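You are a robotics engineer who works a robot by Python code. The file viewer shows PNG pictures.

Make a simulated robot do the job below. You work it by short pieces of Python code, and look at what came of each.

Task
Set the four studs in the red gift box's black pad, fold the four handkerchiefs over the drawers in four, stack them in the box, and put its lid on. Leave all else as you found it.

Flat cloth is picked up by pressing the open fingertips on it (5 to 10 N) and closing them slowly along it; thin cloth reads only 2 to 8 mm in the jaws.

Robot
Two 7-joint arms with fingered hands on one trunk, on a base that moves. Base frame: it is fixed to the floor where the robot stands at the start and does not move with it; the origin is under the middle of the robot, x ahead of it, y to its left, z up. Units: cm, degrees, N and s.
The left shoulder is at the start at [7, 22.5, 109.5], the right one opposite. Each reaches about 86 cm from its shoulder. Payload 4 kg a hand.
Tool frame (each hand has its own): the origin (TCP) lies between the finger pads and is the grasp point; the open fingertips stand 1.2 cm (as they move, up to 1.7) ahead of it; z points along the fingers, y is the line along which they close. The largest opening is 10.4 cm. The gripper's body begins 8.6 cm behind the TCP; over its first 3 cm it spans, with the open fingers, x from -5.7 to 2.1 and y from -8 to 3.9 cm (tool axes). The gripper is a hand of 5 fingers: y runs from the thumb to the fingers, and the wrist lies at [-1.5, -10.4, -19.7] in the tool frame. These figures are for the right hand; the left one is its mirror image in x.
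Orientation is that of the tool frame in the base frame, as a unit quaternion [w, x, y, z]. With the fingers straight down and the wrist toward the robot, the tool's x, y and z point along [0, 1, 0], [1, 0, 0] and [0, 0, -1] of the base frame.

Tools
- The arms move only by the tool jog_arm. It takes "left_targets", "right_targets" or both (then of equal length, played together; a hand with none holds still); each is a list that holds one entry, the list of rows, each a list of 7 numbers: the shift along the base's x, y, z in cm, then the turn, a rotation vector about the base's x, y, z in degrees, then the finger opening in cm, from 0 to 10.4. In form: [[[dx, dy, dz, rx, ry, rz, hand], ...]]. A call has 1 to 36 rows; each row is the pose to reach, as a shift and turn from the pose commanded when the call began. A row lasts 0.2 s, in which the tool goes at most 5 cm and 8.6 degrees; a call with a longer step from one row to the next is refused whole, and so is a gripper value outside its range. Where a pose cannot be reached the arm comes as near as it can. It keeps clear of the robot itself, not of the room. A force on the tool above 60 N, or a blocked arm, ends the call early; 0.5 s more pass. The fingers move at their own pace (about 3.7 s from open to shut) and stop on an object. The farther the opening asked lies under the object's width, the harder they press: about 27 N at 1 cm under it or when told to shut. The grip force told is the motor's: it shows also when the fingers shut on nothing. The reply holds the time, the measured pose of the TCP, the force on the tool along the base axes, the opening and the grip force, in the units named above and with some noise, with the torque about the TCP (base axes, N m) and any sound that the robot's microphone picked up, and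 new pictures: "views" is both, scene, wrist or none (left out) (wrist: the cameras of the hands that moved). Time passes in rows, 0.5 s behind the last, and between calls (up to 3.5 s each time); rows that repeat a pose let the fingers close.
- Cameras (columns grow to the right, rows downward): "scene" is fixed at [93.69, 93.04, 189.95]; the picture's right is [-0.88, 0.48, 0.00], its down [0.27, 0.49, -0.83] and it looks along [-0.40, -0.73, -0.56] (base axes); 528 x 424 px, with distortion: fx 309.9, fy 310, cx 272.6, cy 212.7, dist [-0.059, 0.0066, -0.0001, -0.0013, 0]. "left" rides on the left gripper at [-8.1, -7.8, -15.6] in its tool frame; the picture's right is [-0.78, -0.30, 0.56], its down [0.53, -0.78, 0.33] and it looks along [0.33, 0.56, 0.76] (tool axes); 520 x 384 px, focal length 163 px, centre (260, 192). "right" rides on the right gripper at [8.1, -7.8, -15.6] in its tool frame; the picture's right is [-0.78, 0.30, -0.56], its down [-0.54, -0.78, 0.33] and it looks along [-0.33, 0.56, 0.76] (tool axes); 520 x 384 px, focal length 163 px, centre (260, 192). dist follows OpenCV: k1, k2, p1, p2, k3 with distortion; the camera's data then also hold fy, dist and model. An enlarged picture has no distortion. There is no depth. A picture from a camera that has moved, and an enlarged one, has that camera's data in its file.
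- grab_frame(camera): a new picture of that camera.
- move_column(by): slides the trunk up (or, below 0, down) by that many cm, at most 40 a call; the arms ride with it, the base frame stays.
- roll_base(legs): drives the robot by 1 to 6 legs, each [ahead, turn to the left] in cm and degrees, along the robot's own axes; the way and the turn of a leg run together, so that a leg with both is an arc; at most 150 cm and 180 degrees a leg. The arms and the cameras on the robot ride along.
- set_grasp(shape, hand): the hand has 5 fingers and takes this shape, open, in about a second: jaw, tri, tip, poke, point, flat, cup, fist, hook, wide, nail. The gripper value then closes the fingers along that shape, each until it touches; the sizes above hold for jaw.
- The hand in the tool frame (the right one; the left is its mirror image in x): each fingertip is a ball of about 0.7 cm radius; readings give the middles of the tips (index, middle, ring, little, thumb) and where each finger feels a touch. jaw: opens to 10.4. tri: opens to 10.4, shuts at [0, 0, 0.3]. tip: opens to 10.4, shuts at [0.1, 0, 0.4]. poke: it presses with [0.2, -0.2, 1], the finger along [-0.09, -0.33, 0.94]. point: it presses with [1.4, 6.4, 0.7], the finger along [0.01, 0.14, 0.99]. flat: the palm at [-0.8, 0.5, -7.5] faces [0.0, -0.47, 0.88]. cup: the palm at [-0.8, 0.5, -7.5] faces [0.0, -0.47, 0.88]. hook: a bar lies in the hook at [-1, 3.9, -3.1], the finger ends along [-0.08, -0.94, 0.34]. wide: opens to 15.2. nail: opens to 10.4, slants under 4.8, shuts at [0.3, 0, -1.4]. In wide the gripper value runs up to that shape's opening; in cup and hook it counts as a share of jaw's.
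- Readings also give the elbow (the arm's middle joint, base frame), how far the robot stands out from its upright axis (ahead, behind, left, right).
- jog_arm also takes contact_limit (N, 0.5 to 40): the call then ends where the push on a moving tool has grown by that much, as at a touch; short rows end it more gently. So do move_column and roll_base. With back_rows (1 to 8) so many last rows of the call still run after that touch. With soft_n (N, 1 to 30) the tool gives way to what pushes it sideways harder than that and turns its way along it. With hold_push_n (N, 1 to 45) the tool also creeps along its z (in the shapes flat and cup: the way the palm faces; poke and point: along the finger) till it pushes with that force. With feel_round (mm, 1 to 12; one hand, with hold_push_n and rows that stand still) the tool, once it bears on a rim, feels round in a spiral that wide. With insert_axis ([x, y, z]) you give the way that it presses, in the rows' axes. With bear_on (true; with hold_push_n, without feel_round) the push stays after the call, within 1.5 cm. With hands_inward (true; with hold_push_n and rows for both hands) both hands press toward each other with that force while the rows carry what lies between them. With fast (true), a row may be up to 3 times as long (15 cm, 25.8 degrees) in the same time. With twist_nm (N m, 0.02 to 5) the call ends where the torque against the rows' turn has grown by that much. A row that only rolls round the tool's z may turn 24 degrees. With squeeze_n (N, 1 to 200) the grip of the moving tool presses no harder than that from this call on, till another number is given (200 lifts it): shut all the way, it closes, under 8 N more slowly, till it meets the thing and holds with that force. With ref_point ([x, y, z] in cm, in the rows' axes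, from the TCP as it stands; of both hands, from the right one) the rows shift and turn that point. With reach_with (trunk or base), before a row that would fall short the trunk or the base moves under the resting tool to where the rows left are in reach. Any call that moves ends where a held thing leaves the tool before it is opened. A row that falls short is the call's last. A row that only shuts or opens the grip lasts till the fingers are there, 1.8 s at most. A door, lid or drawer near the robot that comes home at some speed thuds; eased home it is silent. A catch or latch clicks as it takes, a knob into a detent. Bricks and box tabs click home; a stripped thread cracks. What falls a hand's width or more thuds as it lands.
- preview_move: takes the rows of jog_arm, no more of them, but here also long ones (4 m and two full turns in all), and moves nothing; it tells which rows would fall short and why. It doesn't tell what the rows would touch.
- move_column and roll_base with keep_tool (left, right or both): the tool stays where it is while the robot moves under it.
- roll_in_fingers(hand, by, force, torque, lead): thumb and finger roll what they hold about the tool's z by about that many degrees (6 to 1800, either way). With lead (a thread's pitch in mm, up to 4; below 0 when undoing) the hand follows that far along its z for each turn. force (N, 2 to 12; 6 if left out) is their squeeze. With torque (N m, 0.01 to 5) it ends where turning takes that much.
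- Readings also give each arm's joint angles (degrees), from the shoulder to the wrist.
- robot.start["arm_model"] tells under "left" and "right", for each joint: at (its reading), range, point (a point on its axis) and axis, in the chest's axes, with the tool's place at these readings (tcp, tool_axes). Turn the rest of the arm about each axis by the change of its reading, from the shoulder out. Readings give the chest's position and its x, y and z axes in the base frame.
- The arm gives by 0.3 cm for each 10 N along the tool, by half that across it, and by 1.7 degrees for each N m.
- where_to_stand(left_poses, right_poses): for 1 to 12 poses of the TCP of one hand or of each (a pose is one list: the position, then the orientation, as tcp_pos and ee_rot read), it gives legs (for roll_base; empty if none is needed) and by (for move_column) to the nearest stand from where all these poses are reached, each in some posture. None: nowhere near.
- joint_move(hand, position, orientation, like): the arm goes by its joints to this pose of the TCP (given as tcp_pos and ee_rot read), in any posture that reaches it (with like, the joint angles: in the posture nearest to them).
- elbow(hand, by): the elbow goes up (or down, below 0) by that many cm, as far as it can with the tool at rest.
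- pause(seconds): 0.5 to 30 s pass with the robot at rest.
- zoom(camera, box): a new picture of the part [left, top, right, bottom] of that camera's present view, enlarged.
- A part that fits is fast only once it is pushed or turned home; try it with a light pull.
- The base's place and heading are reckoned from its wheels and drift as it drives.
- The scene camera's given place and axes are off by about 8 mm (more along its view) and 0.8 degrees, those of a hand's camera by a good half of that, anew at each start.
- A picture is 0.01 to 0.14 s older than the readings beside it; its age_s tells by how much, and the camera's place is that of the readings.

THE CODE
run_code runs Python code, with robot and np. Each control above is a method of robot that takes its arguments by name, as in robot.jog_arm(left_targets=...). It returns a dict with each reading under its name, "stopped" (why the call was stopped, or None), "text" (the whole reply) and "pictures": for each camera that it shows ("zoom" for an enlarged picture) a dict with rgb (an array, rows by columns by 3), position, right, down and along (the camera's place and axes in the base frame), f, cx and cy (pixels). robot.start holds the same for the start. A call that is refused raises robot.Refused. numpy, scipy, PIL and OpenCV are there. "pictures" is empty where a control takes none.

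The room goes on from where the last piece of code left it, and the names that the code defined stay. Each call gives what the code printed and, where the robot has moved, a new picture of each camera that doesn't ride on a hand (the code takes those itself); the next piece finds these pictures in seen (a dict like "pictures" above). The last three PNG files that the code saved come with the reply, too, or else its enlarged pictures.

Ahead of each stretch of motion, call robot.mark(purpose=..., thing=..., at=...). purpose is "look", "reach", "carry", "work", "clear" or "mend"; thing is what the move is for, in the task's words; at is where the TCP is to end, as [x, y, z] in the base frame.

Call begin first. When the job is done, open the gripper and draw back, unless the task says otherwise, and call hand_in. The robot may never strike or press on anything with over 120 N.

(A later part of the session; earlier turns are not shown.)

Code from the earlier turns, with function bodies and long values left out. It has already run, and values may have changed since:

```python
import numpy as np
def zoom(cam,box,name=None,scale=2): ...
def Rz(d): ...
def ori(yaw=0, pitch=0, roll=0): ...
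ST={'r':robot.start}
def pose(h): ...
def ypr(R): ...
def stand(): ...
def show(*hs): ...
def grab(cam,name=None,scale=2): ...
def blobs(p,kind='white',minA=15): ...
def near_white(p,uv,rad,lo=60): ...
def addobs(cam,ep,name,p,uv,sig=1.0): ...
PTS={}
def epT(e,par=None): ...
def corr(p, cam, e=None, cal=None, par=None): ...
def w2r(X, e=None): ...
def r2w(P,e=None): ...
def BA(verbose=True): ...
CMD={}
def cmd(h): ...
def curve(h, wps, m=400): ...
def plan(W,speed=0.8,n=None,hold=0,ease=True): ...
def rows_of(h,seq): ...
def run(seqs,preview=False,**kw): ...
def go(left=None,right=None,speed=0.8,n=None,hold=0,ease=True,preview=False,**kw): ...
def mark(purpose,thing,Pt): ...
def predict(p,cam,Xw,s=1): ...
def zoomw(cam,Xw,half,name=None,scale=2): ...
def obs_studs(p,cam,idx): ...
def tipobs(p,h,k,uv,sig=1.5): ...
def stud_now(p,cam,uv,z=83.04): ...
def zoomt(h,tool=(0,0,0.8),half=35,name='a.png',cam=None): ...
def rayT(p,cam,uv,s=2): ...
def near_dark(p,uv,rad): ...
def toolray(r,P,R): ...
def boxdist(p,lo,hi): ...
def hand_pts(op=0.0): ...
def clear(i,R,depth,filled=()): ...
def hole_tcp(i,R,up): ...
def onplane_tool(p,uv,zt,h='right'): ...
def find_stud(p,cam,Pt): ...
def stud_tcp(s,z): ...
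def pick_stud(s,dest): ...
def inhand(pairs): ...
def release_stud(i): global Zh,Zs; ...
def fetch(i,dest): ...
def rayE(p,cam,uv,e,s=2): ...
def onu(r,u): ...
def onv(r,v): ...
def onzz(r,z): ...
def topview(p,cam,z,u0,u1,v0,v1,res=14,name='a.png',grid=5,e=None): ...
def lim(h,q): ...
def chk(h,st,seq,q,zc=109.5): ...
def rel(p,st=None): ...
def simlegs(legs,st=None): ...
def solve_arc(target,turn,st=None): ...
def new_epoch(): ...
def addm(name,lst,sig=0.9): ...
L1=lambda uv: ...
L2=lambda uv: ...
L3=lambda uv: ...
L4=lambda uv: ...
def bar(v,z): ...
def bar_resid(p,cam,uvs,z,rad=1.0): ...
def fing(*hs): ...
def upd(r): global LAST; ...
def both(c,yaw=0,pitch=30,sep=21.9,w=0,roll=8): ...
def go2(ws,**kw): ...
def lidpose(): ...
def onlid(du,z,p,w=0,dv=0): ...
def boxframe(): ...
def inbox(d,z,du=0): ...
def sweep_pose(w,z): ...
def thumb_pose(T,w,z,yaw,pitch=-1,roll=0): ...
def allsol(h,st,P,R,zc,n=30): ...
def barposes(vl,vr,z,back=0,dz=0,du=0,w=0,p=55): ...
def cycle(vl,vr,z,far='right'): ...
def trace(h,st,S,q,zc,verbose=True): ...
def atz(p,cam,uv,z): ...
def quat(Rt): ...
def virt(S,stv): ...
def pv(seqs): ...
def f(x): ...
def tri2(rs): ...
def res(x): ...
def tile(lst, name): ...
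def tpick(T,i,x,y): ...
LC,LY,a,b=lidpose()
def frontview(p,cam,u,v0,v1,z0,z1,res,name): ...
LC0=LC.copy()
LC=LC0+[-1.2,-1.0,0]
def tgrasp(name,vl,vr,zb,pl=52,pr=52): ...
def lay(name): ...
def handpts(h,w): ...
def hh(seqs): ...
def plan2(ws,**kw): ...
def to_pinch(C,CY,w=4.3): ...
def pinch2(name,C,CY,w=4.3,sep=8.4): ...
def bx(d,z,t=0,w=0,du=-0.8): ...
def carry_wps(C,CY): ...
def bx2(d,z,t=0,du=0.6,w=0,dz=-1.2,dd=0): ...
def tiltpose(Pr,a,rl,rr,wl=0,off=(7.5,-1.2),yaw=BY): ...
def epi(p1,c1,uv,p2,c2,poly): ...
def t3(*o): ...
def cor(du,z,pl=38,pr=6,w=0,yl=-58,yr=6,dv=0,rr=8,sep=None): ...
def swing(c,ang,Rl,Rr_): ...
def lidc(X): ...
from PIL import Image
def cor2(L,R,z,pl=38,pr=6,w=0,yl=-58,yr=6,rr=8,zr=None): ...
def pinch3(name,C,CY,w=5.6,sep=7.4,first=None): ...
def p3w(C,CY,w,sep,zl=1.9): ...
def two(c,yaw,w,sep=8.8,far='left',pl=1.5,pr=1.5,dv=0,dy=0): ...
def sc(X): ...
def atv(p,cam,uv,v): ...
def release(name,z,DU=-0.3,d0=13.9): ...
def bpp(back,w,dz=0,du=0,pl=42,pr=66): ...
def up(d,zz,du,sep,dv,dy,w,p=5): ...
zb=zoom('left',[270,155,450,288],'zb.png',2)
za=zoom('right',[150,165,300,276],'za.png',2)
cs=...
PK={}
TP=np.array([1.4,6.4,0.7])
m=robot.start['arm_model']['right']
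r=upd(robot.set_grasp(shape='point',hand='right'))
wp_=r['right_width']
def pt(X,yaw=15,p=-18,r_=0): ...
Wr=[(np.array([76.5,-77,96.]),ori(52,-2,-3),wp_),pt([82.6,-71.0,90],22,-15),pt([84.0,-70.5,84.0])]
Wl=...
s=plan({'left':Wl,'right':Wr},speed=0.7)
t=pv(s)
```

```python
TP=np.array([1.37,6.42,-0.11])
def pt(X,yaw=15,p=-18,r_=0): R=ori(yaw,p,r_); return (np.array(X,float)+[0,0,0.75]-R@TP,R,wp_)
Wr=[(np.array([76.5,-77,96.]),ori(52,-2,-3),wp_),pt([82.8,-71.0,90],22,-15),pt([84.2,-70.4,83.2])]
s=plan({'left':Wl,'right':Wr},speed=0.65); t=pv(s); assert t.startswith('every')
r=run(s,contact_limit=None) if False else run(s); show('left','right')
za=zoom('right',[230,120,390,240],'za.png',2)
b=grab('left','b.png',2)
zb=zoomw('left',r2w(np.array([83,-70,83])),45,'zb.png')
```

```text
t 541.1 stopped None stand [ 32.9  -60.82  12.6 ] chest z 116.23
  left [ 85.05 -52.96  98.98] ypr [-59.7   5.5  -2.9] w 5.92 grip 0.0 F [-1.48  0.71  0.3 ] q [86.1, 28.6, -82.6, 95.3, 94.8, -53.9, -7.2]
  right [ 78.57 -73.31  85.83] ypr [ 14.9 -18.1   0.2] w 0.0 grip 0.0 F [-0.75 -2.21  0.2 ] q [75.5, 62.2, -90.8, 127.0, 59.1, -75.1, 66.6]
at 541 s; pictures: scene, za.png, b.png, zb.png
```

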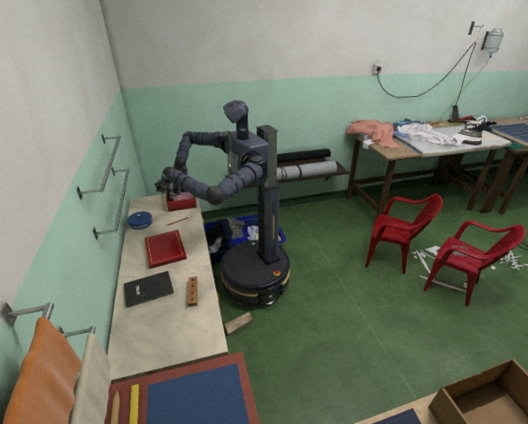

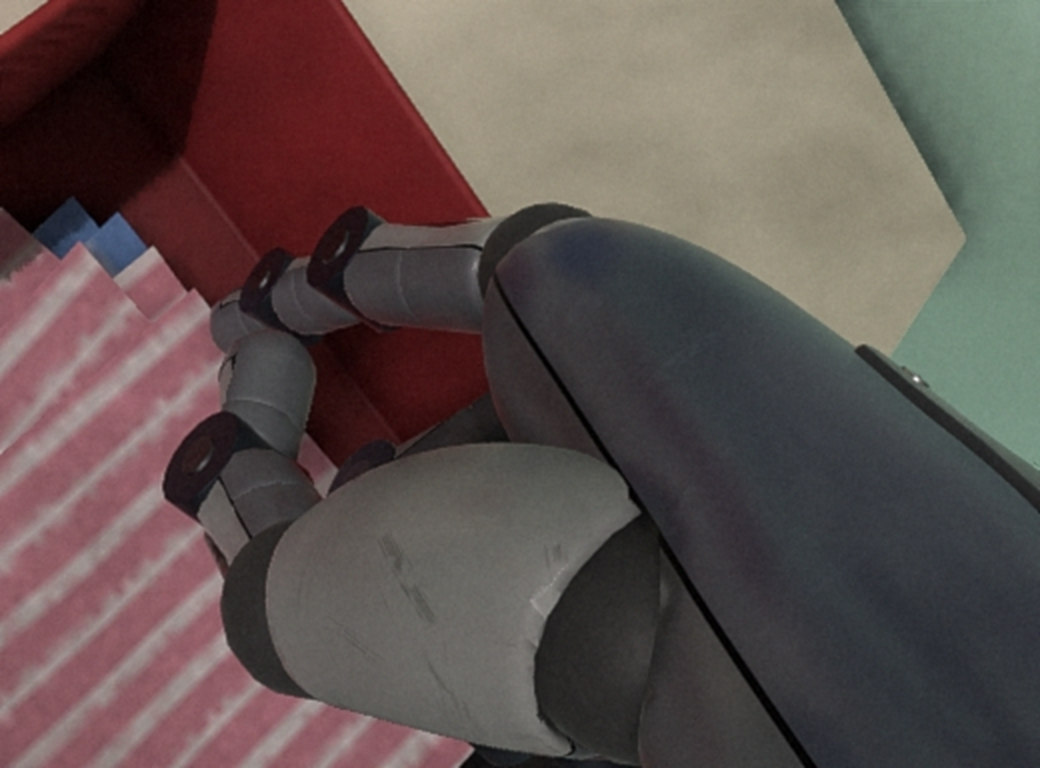

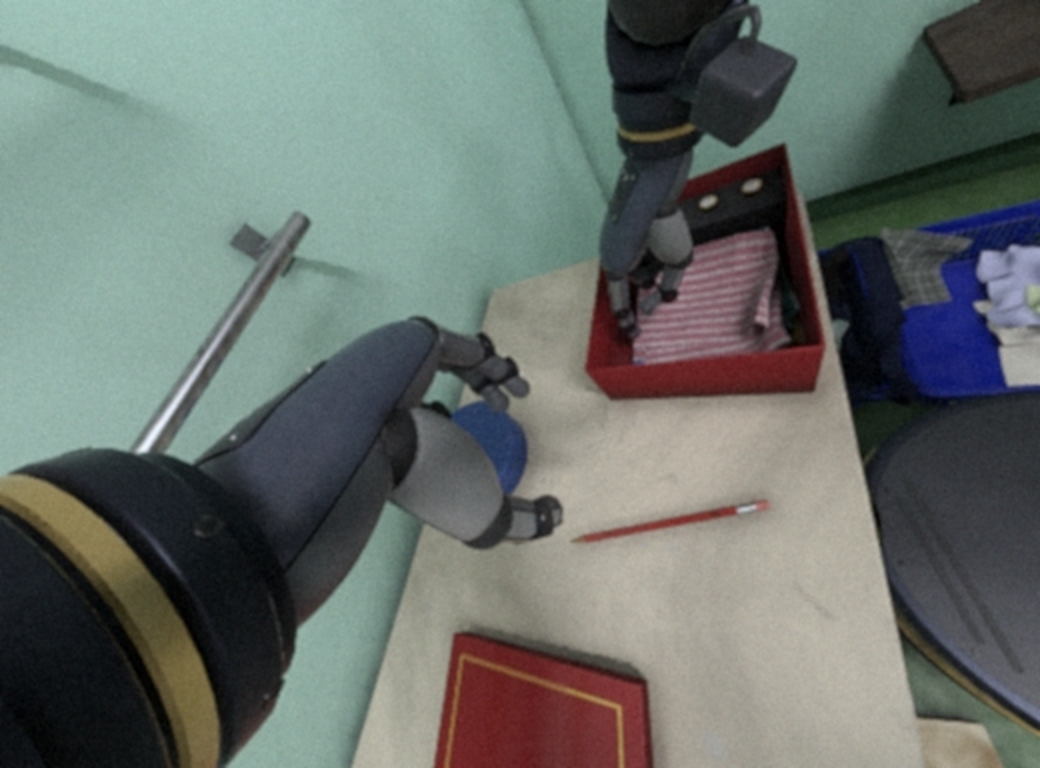

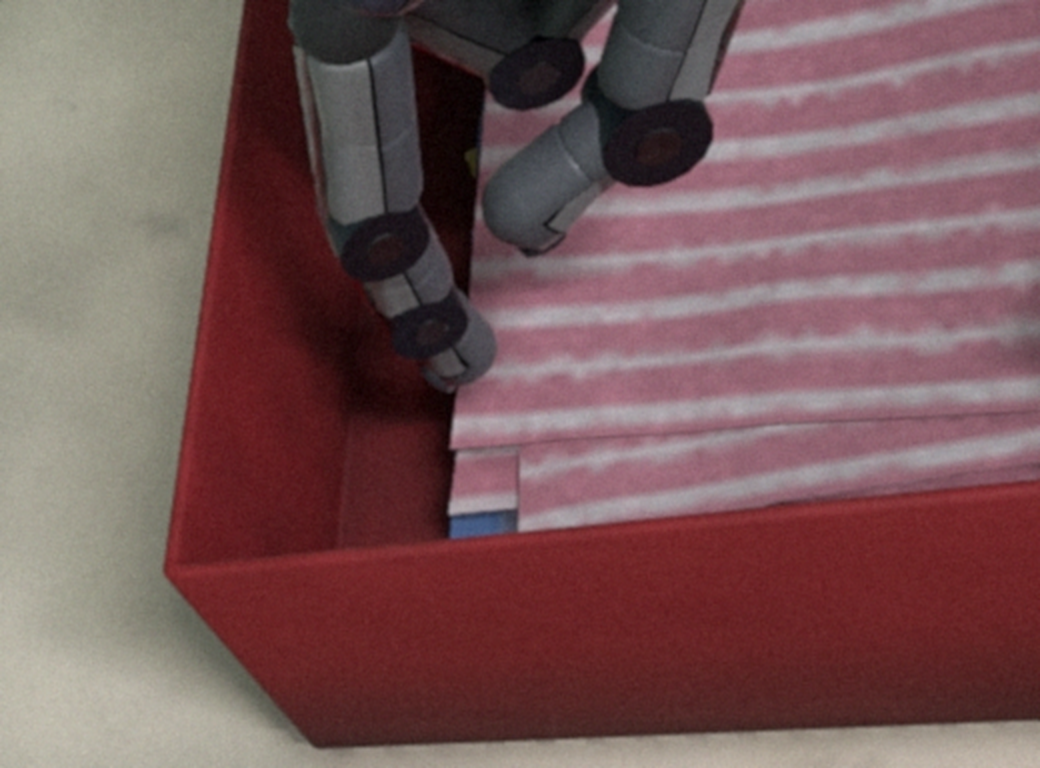

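```python
print('tip',t3((za,'right',(237,322)),(zb,'left',(463,352))))
print('T',t3((za,'right',(192,289)),(zb,'left',(450,448))))
print('B',t3((za,'right',(153,246)),(zb,'left',(448,516))))
print('S edge',t3((za,'right',(149,319)),(zb,'left',(519,446))))
P,R=pose('right'); print(P+R@TP)
```

```text
tip (array([ 83.94, -70.36,  83.82]), [0.0, 0.0])
T (array([ 84.68, -69.52,  81.84]), [0.03, 0.03])
B (array([ 84.82, -68.28,  81.34]), [0.0, 0.0])
S edge (array([ 83.37, -69.34,  81.88]), [0.01, 0.01])
[ 84.15 -70.4   83.94]
at 541 s; pictures: none, as the robot has not moved
```

```python
r=go(right=[pt([84.25,-70.4,82.1])],n=3); show('right')
r=go(right=[(None,None,None)],n=4,hold_push_n=3); show('right'); P,R=pose('right'); print(P+R@TP-[0,0,.75])
def relrows(h,ds,w):
    return [[*map(float,Rz(-(stand()[2]-ST['r']['robot x, y, heading'][2]))@np.array(d,float)),0,0,0,w] for d in ds]
print(relrows('right',[[0,2.5,0]],0))
zb=zoomw('left',r2w(np.array([83,-70,83])),45,'zb.png')
```

```text
t 542.1 stopped None stand [ 32.9  -60.82  12.6 ] chest z 116.23
  right [ 78.61 -73.34  84.76] ypr [ 14.9 -18.1   0.2] w 0.0 grip 0.0 F [-1.05 -0.33 -0.4 ] q [74.2, 61.9, -91.4, 126.4, 57.4, -74.0, 66.9]
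t 543.2 stopped None stand [ 32.9  -60.82  12.6 ] chest z 116.23
  right [ 78.54 -73.31  84.21] ypr [ 14.9 -18.1   0.2] w 0.0 grip 0.1 F [-1.15  0.57  1.4 ] q [73.5, 61.8, -91.6, 126.1, 56.6, -73.5, 67.1]
[ 84.12 -70.41  81.57]
[[0.5240464072595544, 2.4444580918965153, 0.0, 0, 0, 0, 0]]
at 543 s; pictures: scene, zb.png
```

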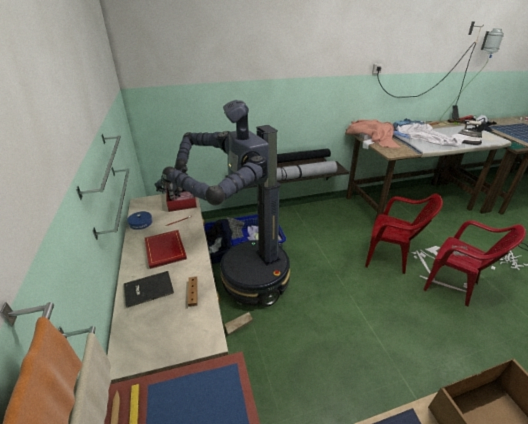

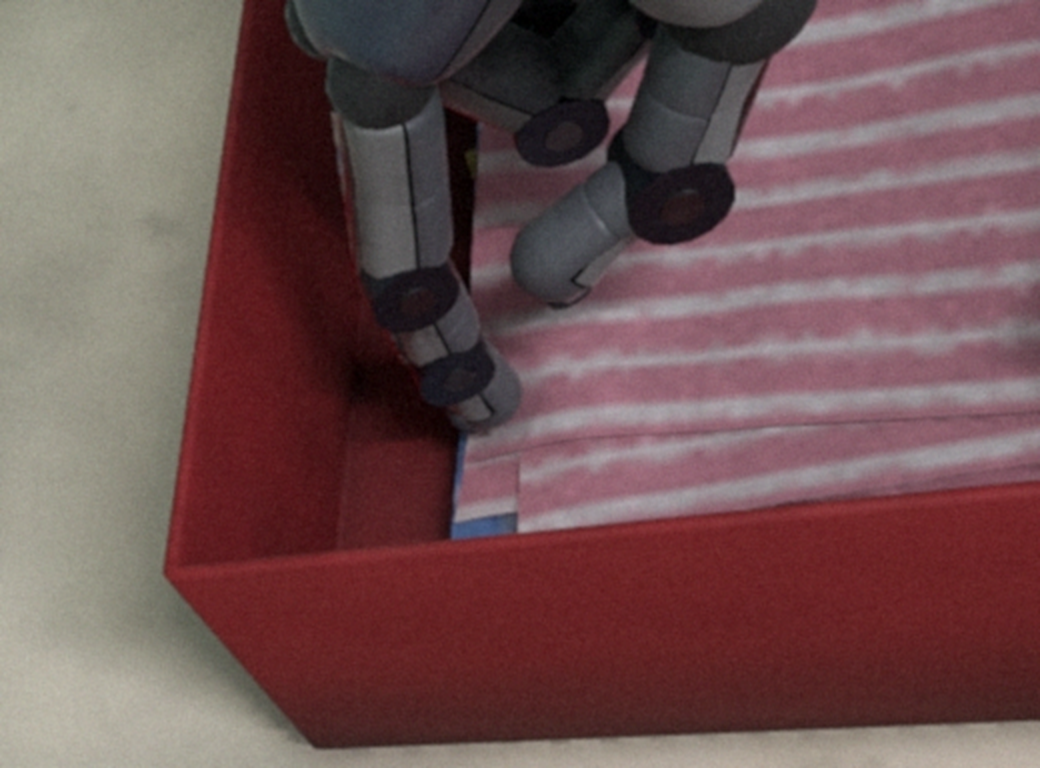

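```python
P,R,w=cmd('right')
r=go(right=[(P+[-0.1,2.4,-0.08],R,w)],n=8); show('right'); P,R=pose('right'); print(P+R@TP-[0,0,.75])
zb=zoomw('left',r2w(np.array([79,-71,83])),70,'zb.png')
za=zoom('right',[170,100,390,265],'za.png',2)
```

```text
t 545.2 stopped None stand [ 32.9  -60.82  12.6 ] chest z 116.23
  right [ 78.47 -70.94  84.16] ypr [ 14.9 -18.1   0.2] w 0.0 grip 0.1 F [-1.58 -0.75 -0.7 ] q [73.3, 57.3, -91.2, 125.2, 55.9, -75.6, 70.1]
[ 84.05 -68.03  81.52]
at 545 s; pictures: scene, zb.png, za.png
```

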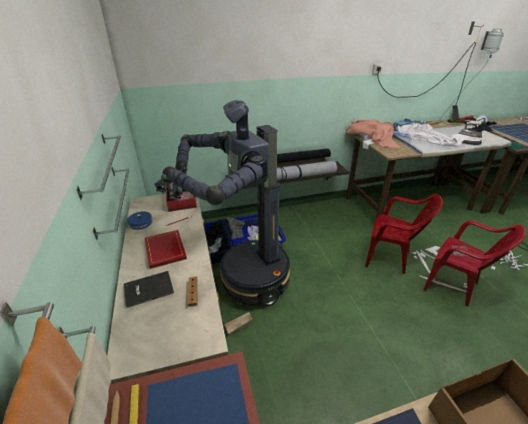

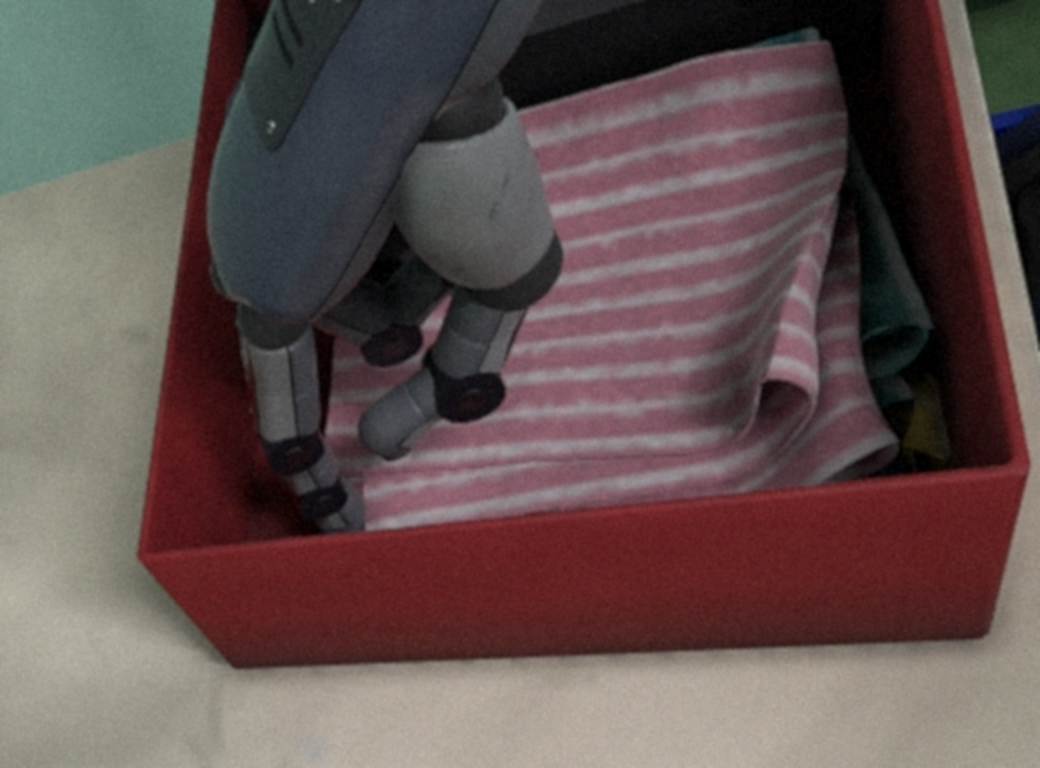

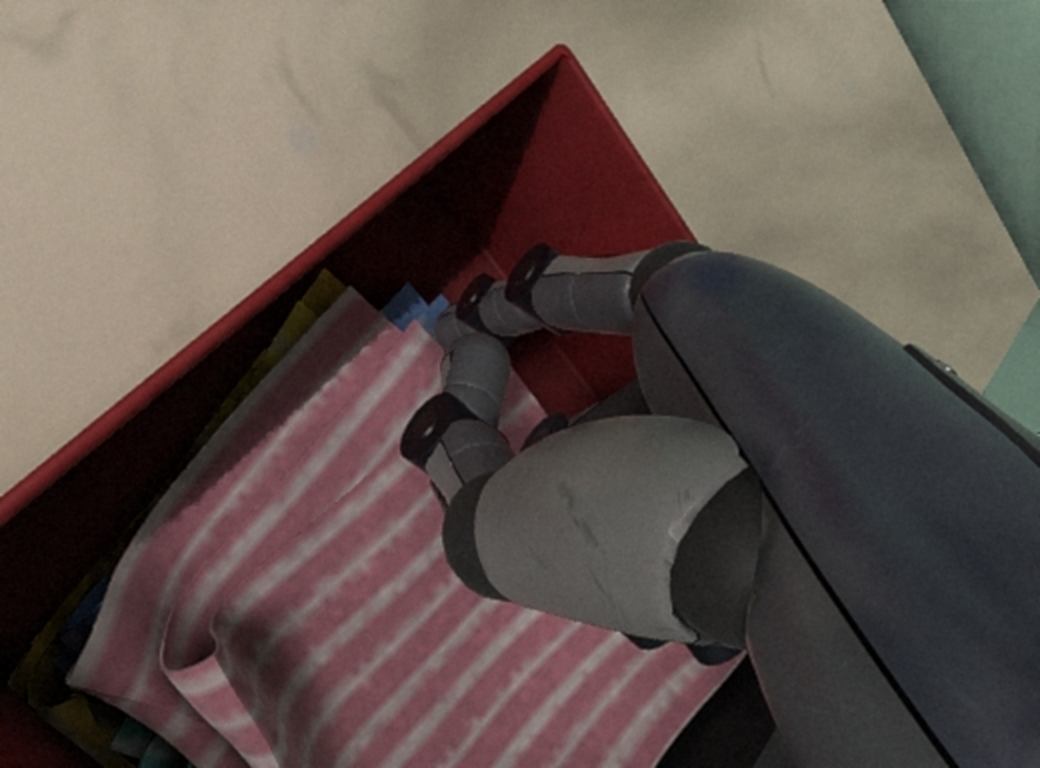

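```python
CMD.clear()
r=go(right=[pt([84.0,-68.6,82.8]),pt([84.0,-70.2,82.9]),pt([84.1,-70.7,82.0])],n=6); show('right')
r=go(right=[(None,None,None)],n=4,hold_push_n=5); show('right'); P,R=pose('right'); print(P+R@TP-[0,0,.75])
P,R,w=cmd('right')
r=go(right=[(P+[-0.1,2.4,0],R,w)],n=9,hold_push_n=5); show('right'); P,R=pose('right'); print(P+R@TP-[0,0,.75])
zb=zoomw('left',r2w(np.array([79,-71,83])),70,'zb.png')
za=zoom('right',[170,100,390,265],'za.png',2)
```

```text
t 546.8 stopped None stand [ 32.9  -60.82  12.6 ] chest z 116.23
  right [ 78.53 -73.62  84.62] ypr [ 14.9 -18.1   0.2] w 0.0 grip 0.0 F [-1.78  1.15  0.4 ] q [73.1, 62.5, -90.4, 126.5, 57.1, -74.0, 66.3]
t 548.0 stopped None stand [ 32.9  -60.82  12.6 ] chest z 116.23
  right [ 78.38 -73.67  83.78] ypr [ 14.9 -18.1   0.2] w 0.0 grip 0.0 F [-0.98  0.3   0.3 ] q [72.0, 62.4, -90.9, 126.3, 55.7, -73.2, 66.8]
[ 83.96 -70.76  81.14]
t 550.3 stopped None stand [ 32.9  -60.82  12.6 ] chest z 116.23
  right [ 78.23 -71.29  83.26] ypr [ 14.5 -17.5  -0.2] w 0.0 grip 0.1 F [-0.74 -3.23  4.9 ] q [71.1, 57.7, -90.9, 125.6, 53.3, -75.4, 70.7]
[ 83.84 -68.41  80.68]
at 550 s; pictures: scene, zb.png, za.png
```

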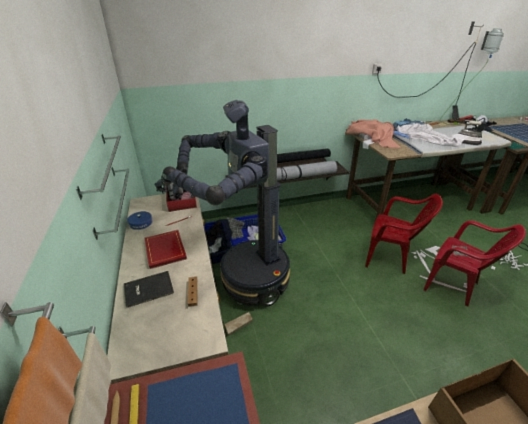

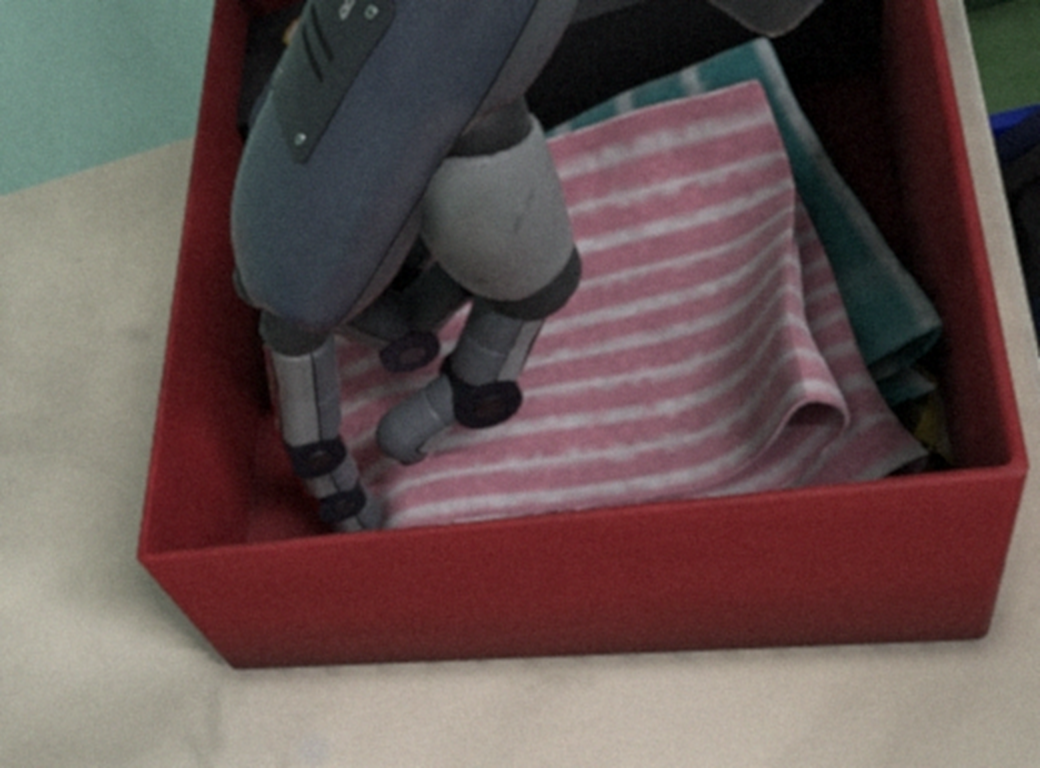

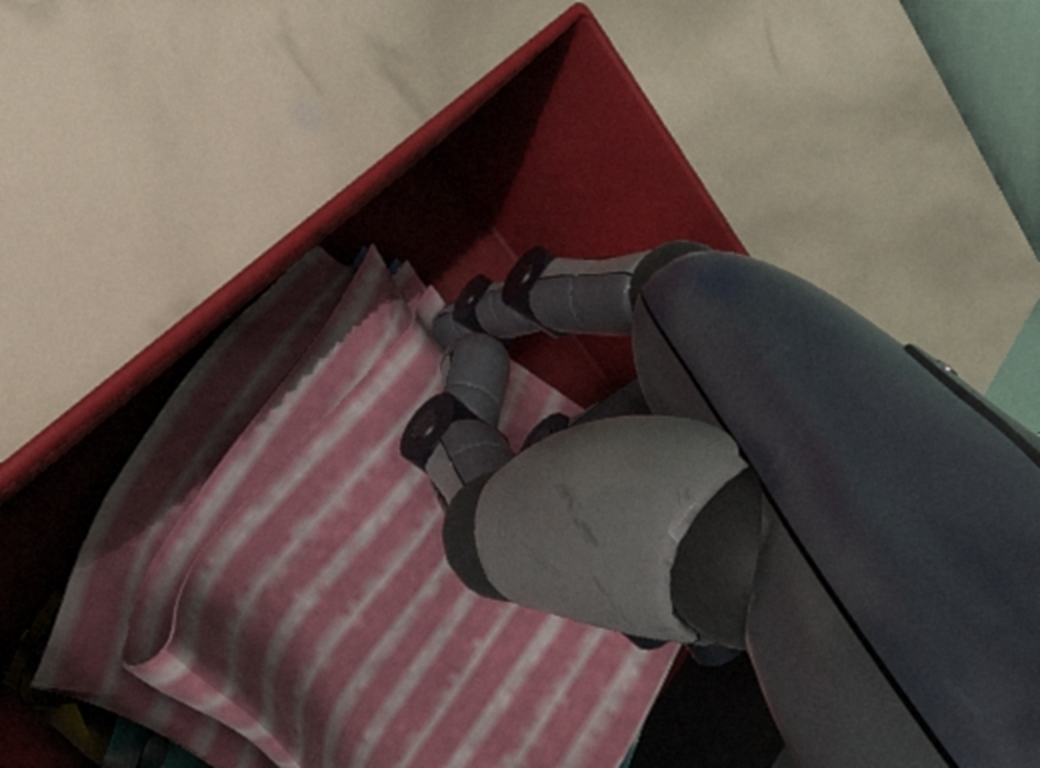

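```python
for n,uv in dict(T3=(322,246),S=(372,243),B=(410,262),T=(432,285),creaseLow=(32,685),creaseUp=(124,663),T3mid=(105,500)).items():
    print(n,[np.round(atz(za,'right',uv,z),1) for z in ((81.2,82) if 'rease' not in n and 'mid' not in n else (82.5,83.5,84.5))])
print(t3((za,'right',(32,685)),(zb,'left',(928,452))), t3((za,'right',(124,663)),(zb,'left',(848,415))))
print('box corner',t3((za,'right',(581,4)),(zb,'left',(139,557))))
print('fold near',np.round(atz(zb,'left',(759,81),83.3),1),'teal',np.round(atz(zb,'left',(768,38),83.3),1),np.round(atz(zb,'left',(941,325),83.3),1))
z2=zoom('right',[220,120,300,180],'z2.png',2)
```

```text
T3 [array([ 82.1, -64.4,  81.2]), array([ 81.8, -64.4,  82. ])]
S [array([ 83.3, -65.2,  81.2]), array([ 82.9, -65.2,  82. ])]
B [array([ 83.9, -66.2,  81.2]), array([ 83.4, -66.2,  82. ])]
T [array([ 84. , -67.1,  81.2]), array([ 83.5, -67. ,  82. ])]
creaseLow [array([ 70.5, -67.2,  82.5]), array([ 70.6, -67.1,  83.5]), array([ 70.8, -66.9,  84.5])]
creaseUp [array([ 71.9, -68.2,  82.5]), array([ 72. , -68. ,  83.5]), array([ 72. , -67.8,  84.5])]
T3mid [array([ 73.9, -65.5,  82.5]), array([ 73.9, -65.4,  83.5]), array([ 73.9, -65.4,  84.5])]
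(array([ 70.59, -67.13,  83.19]), [0.01, 0.01]) (array([ 71.97, -67.95,  83.9 ]), [0.02, 0.02])
box corner (array([ 87.65, -64.13,  87.36]), [0.02, 0.02])
fold near [ 72.8 -79.7  83.3] teal [ 72.5 -81.2  83.3] [ 70.  -70.5  83.3]
at 550 s; pictures: z2.png
```

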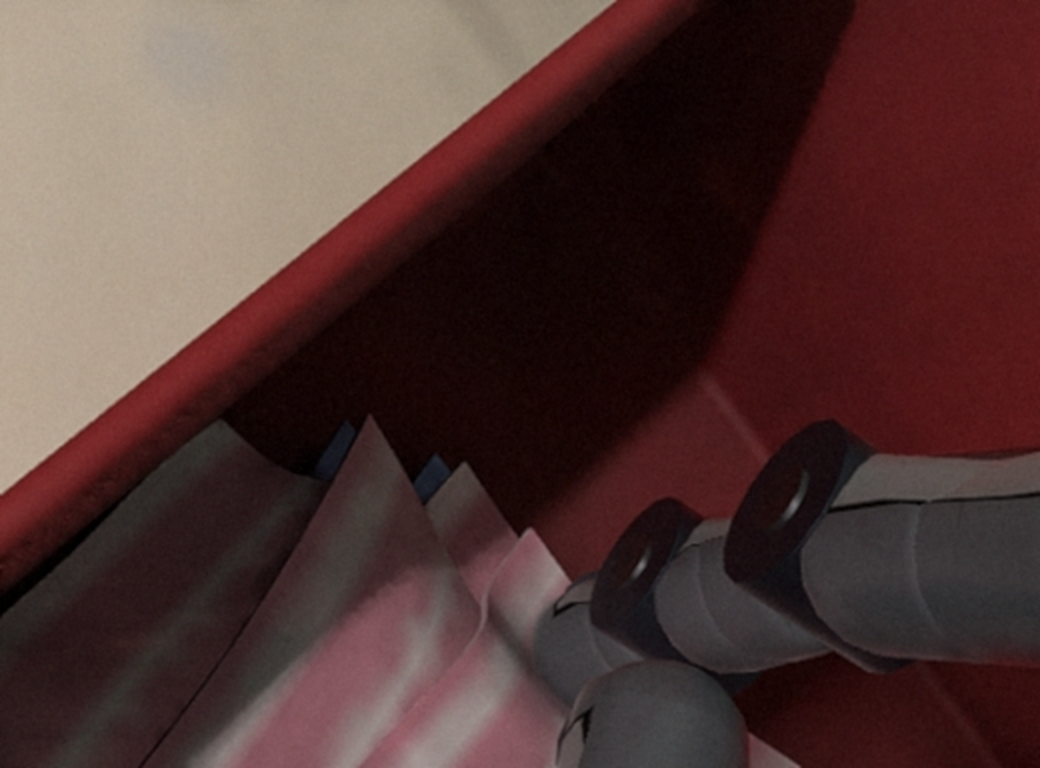

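```python
CMD.clear()
W=[pt([83.8,-68.5,84.0]),pt([84.5,-69,92],15,-12),(np.array([82,-70,99.]),ori(15,-2,4),0)]
s=plan({'right':W},speed=0.6); t=pv(s); print(t); assert t.startswith('every')
mark('clear','pink handkerchief',W[-1][0])
r=run(s); show('right')
a=grab('right','a.png',2)
za=zoomw('right',r2w(np.array([79,-73,83])),95,'za.png')
zb=zoomw('left',r2w(np.array([79,-73,83])),70,'zb.png')
```

```text
every row is in reach
t 552.4 stopped None stand [ 32.9  -60.82  12.6 ] chest z 116.16
  right [ 81.9  -69.95  98.84] ypr [15.3 -2.6  3.9] w 0.0 grip 0.1 F [-0.91  0.42 -1.6 ] q [85.2, 62.4, -78.6, 132.6, 62.5, -80.2, 69.6]
at 552 s; pictures: scene, a.png, za.png, zb.png
```

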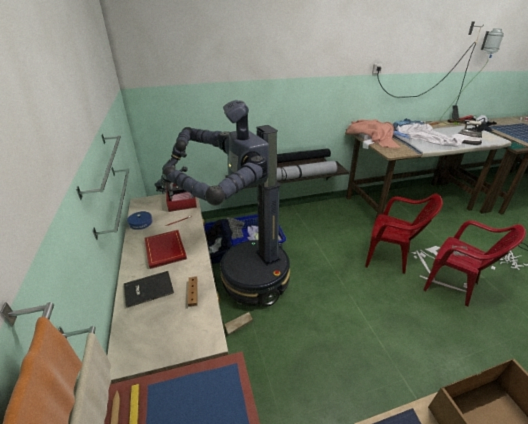

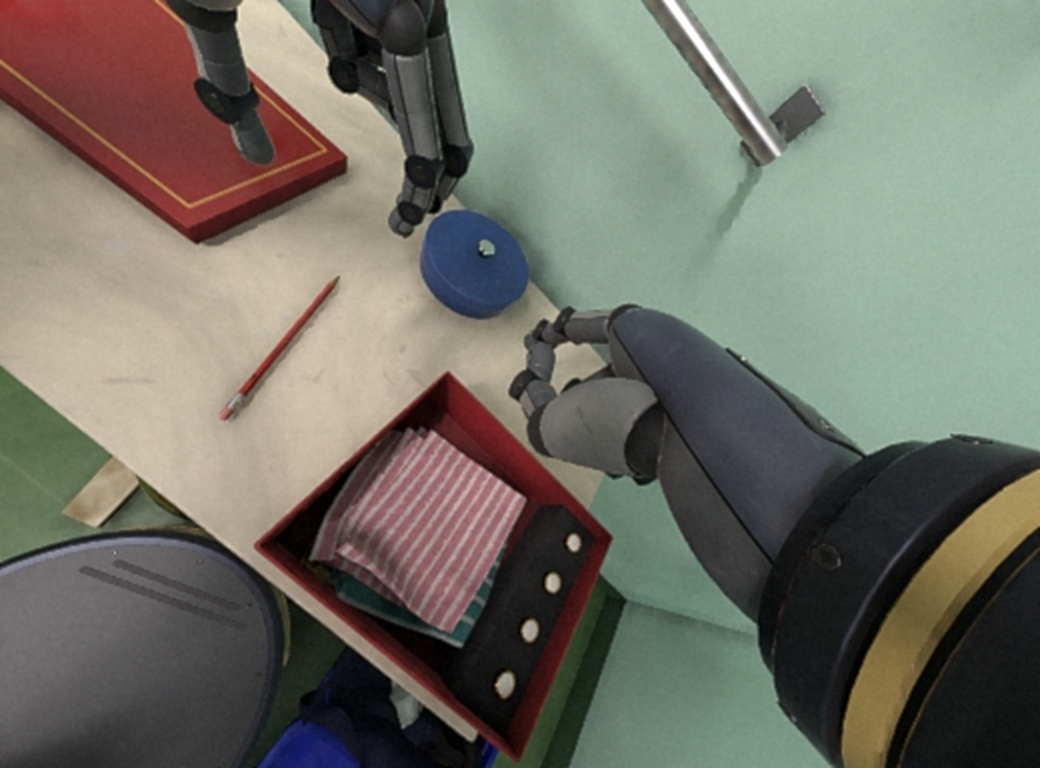

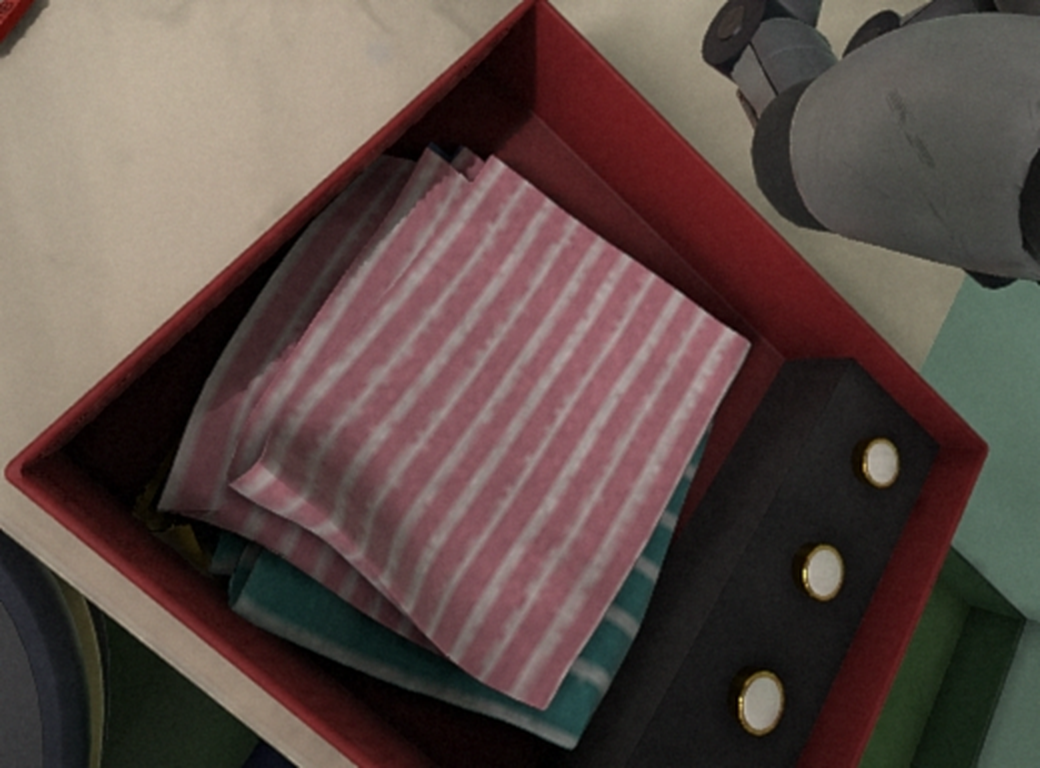

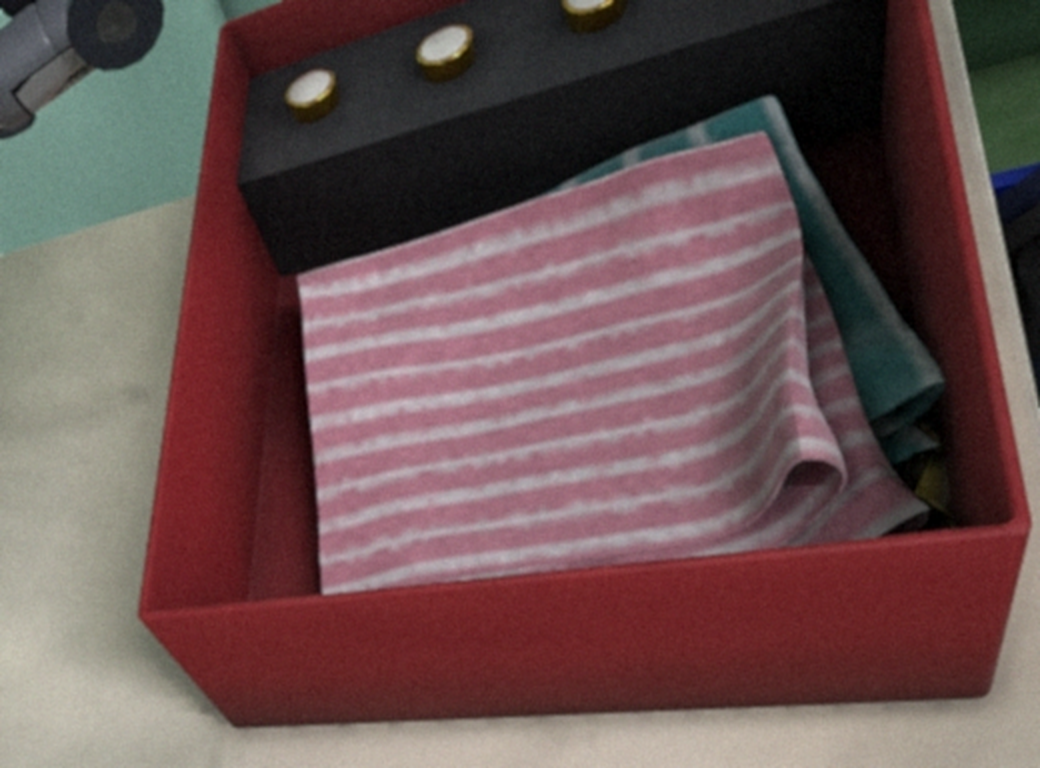

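```python
bc0={'NL':[69.92,-64.03,87.4],'FL':[87.6,-64.13,87.4],'FR':[87.4,-87.4,87.4],'NR':[69.7,-87.3,87.4]}
def corners_sheet(items,name,half=14,size=340):
    out=[];ims=[]
    for cam,X in items:
        p=zoomw(cam,r2w(np.array(X,float)),half); out.append(p)
        im=Image.fromarray(np.array(p['rgb'],np.uint8)); ims.append(im.resize((im.size[0],im.size[1])))
    w,h=ims[0].size; n=len(ims); cols=2; rows=(n+1)//2
    S=Image.new('RGB',(w*cols,h*rows))
    for i,im in enumerate(ims): S.paste(im,((i%2)*w,(i//2)*h))
    S.save(name); return out
ZR=corners_sheet([('right',bc0[k]) for k in bc0],'cr.png',22)
ZL=corners_sheet([('left',bc0[k]) for k in bc0],'cl.png',22)
print(ZR[0]['rgb'].shape)
```

```text
(384, 520, 3)
at 552 s; pictures: cr.png, cl.png
```

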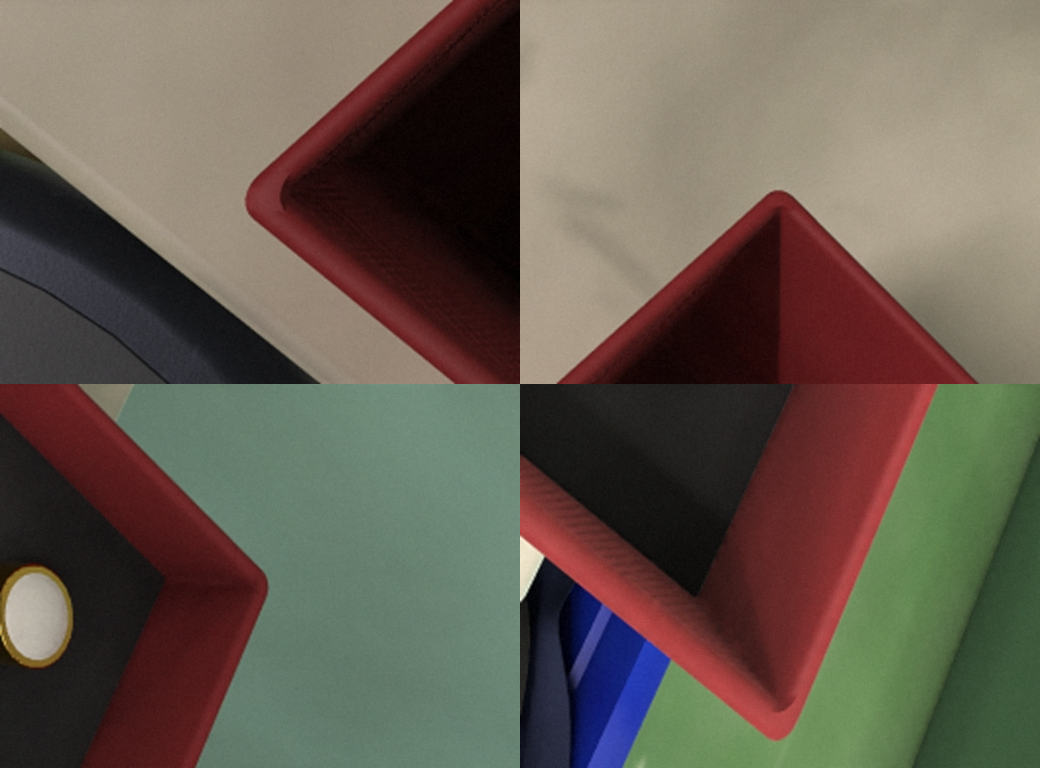

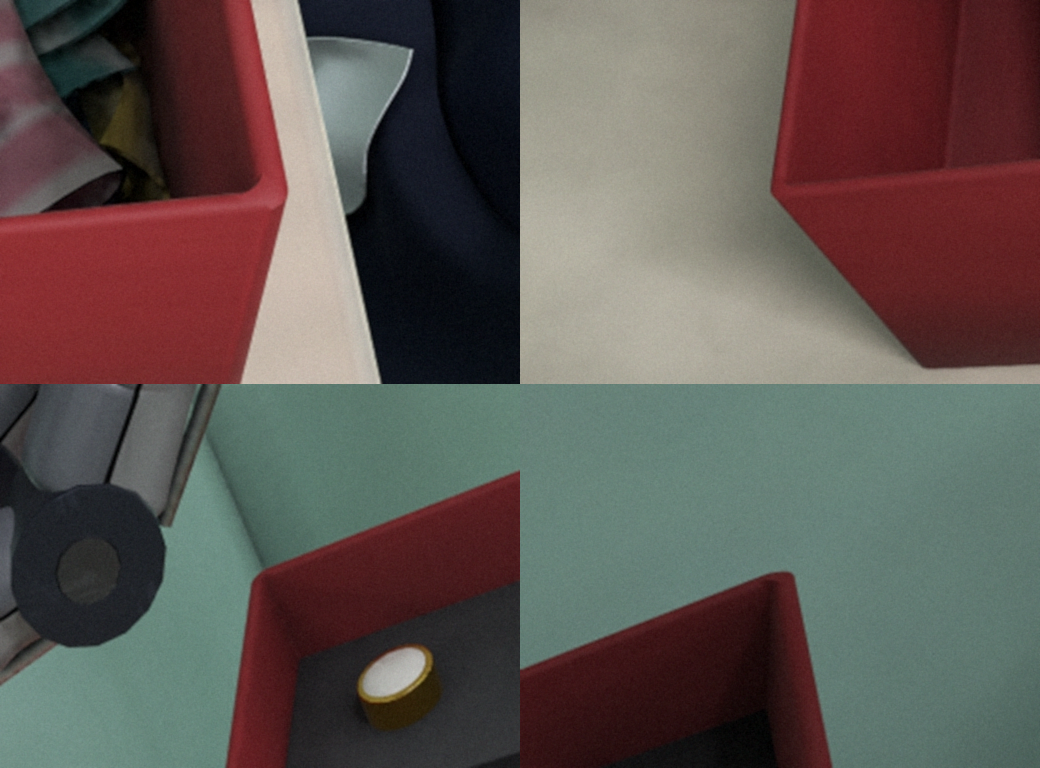

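```python
ur={'NL':(240,201),'FL':(259,186),'FR':(271,199),'NR':(260,361)}
ul={'NL':(287,198),'FL':(250,190),'FR':(253,190),'NR':(273,185)}
BC={}
for i,k in enumerate(bc0):
    BC[k],e=t3((ZR[i],'right',np.array(ur[k])*2),(ZL[i],'left',np.array(ul[k])*2))
    print(k,BC[k],e,np.round(atz(ZR[i],'right',np.array(ur[k])*2,87.3),2),np.round(atz(ZL[i],'left',np.array(ul[k])*2,87.3),2))
def rect(c):
    Cc=np.mean(list(c.values()),0); d=(c['FL']+c['NL']-c['FR']-c['NR'])/2; e=(c['FL']+c['FR']-c['NL']-c['NR'])/2
    return np.round(Cc,2),round(np.degrees(np.arctan2(-d[0],d[1])),2),round(np.degrees(np.arctan2(e[1],e[0])),2),round(np.linalg.norm(d),2),round(np.linalg.norm(e),2)
print(rect(BC)); print(lidpose())
lc0={n:w2r(PTS['lid'+n]) for n in('NL','FL','FR','NR')}
pz=zoomw('scene',r2w(LC+[2,0,1]),36,'z.png')
for n in lc0: print(n,np.round(lc0[n],2),np.round(predict(pz,'scene',r2w(lc0[n]),2)))
```

```text
NL [ 69.72 -63.93  87.42] [0.02, 0.02] [ 69.73 -63.93  87.3 ] [ 69.68 -64.01  87.3 ]
FL [ 87.63 -64.06  87.51] [0.04, 0.04] [ 87.7  -64.04  87.3 ] [ 87.79 -64.19  87.3 ]
FR [ 87.52 -87.65  87.37] [0.07, 0.07] [ 87.48 -87.68  87.3 ] [ 87.63 -87.8   87.3 ]
NR [ 69.51 -87.34  87.44] [0.01, 0.01] [ 69.49 -87.45  87.3 ] [ 69.5  -87.54  87.3 ]
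(array([ 78.6 , -75.74,  87.44]), np.float64(-0.39), np.float64(-0.7), np.float64(23.5), np.float64(17.96))
(array([ 90.34, -26.75,  82.21]), np.float64(7.038421334586473), np.float64(24.404108402459226), np.float64(18.74716302108097))
NL [ 79.54 -15.77  82.2 ] [883. 595.]
FL [ 98.15 -13.52  82.21] [333. 743.]
FR [101.14 -37.74  82.21] [271. 335.]
NR [ 82.52 -39.99  82.21] [766. 217.]
at 552 s; pictures: z.png
```

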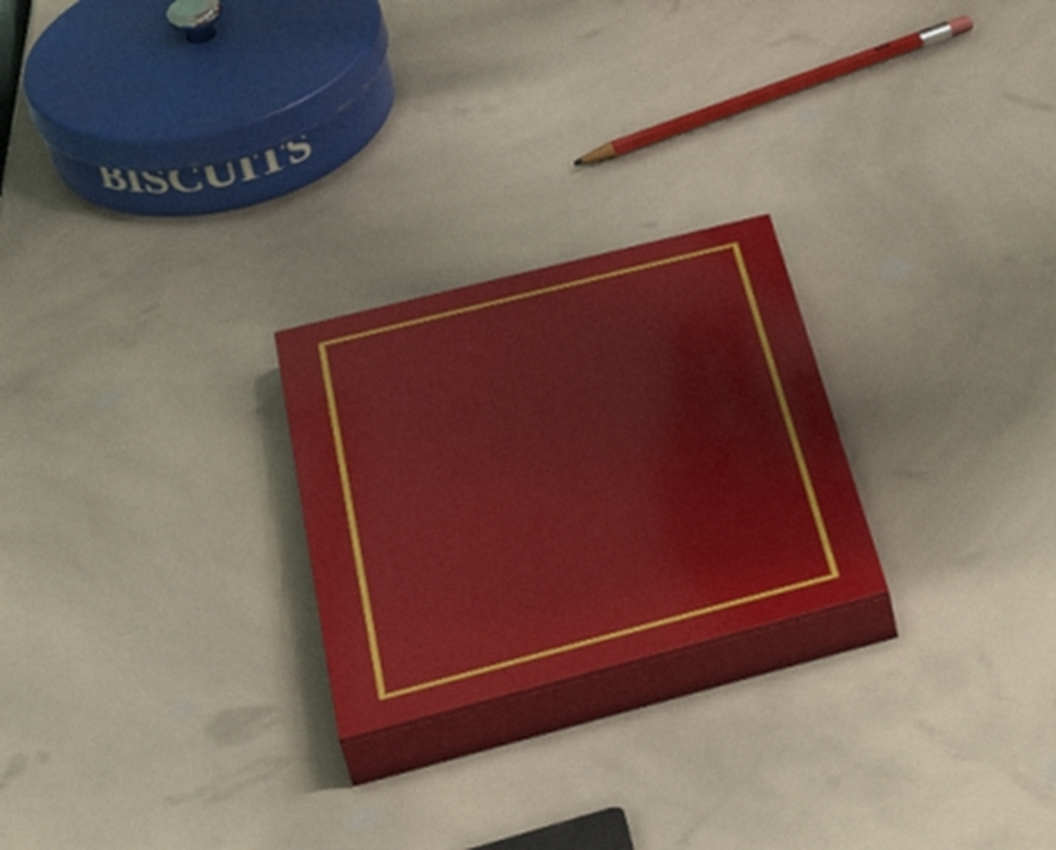

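```python
pn=zoomw('scene',r2w(np.array([92,-6,81.])),40,'z.png')
topview(pn,'scene',81.2,76,108,-22,10,20,'ts.png',2)
BXC=np.array([78.6,-75.74,87.44]); BXY=-0.5
LW=24.4
def lidhands(Ct,yaw,gap=0,w=8.5,ro=7,de=3.5,h=0.8,du=0):
    # Ct: middle of the lid's top; tips' centres h below the top
    out=[]
    for sg in (1,-1):
        R=ori(yaw+sg*de,0,-sg*ro); tipmid=np.array([-sg*0.35,0,0.3])
        X=np.array(Ct,float)+Rz(yaw)@np.array([du,sg*(LW/2+0.72+gap),-h])
        out.append((X-R@tipmid,R,w))
    return tuple(out)
wl0=(np.array([87,-25,97.]),ori(-20,2,-5),8); wr0=(np.array([89,-49,95.]),ori(8,0,6),8)
W=[(wl0,wr0),lidhands(LC0+[0,0,5],LY,1.6),lidhands(LC0,LY,0.7),lidhands(LC0+[0,0,6],LY),lidhands([84,-48,92.5],3),lidhands(BXC+[0,0,4.5],BXY),lidhands(BXC+[0,0,0.3],BXY),lidhands(BXC+[0,0,0.3],BXY,1.5),lidhands(BXC+[0,0,4],BXY,1.0)]
s=plan2(W,speed=1.0); print(len(s['left']),pv(s),hh(s).min())
```

```text
26 every row is in reach 8.1
at 552 s; pictures: scene, z.png, ts.png
```

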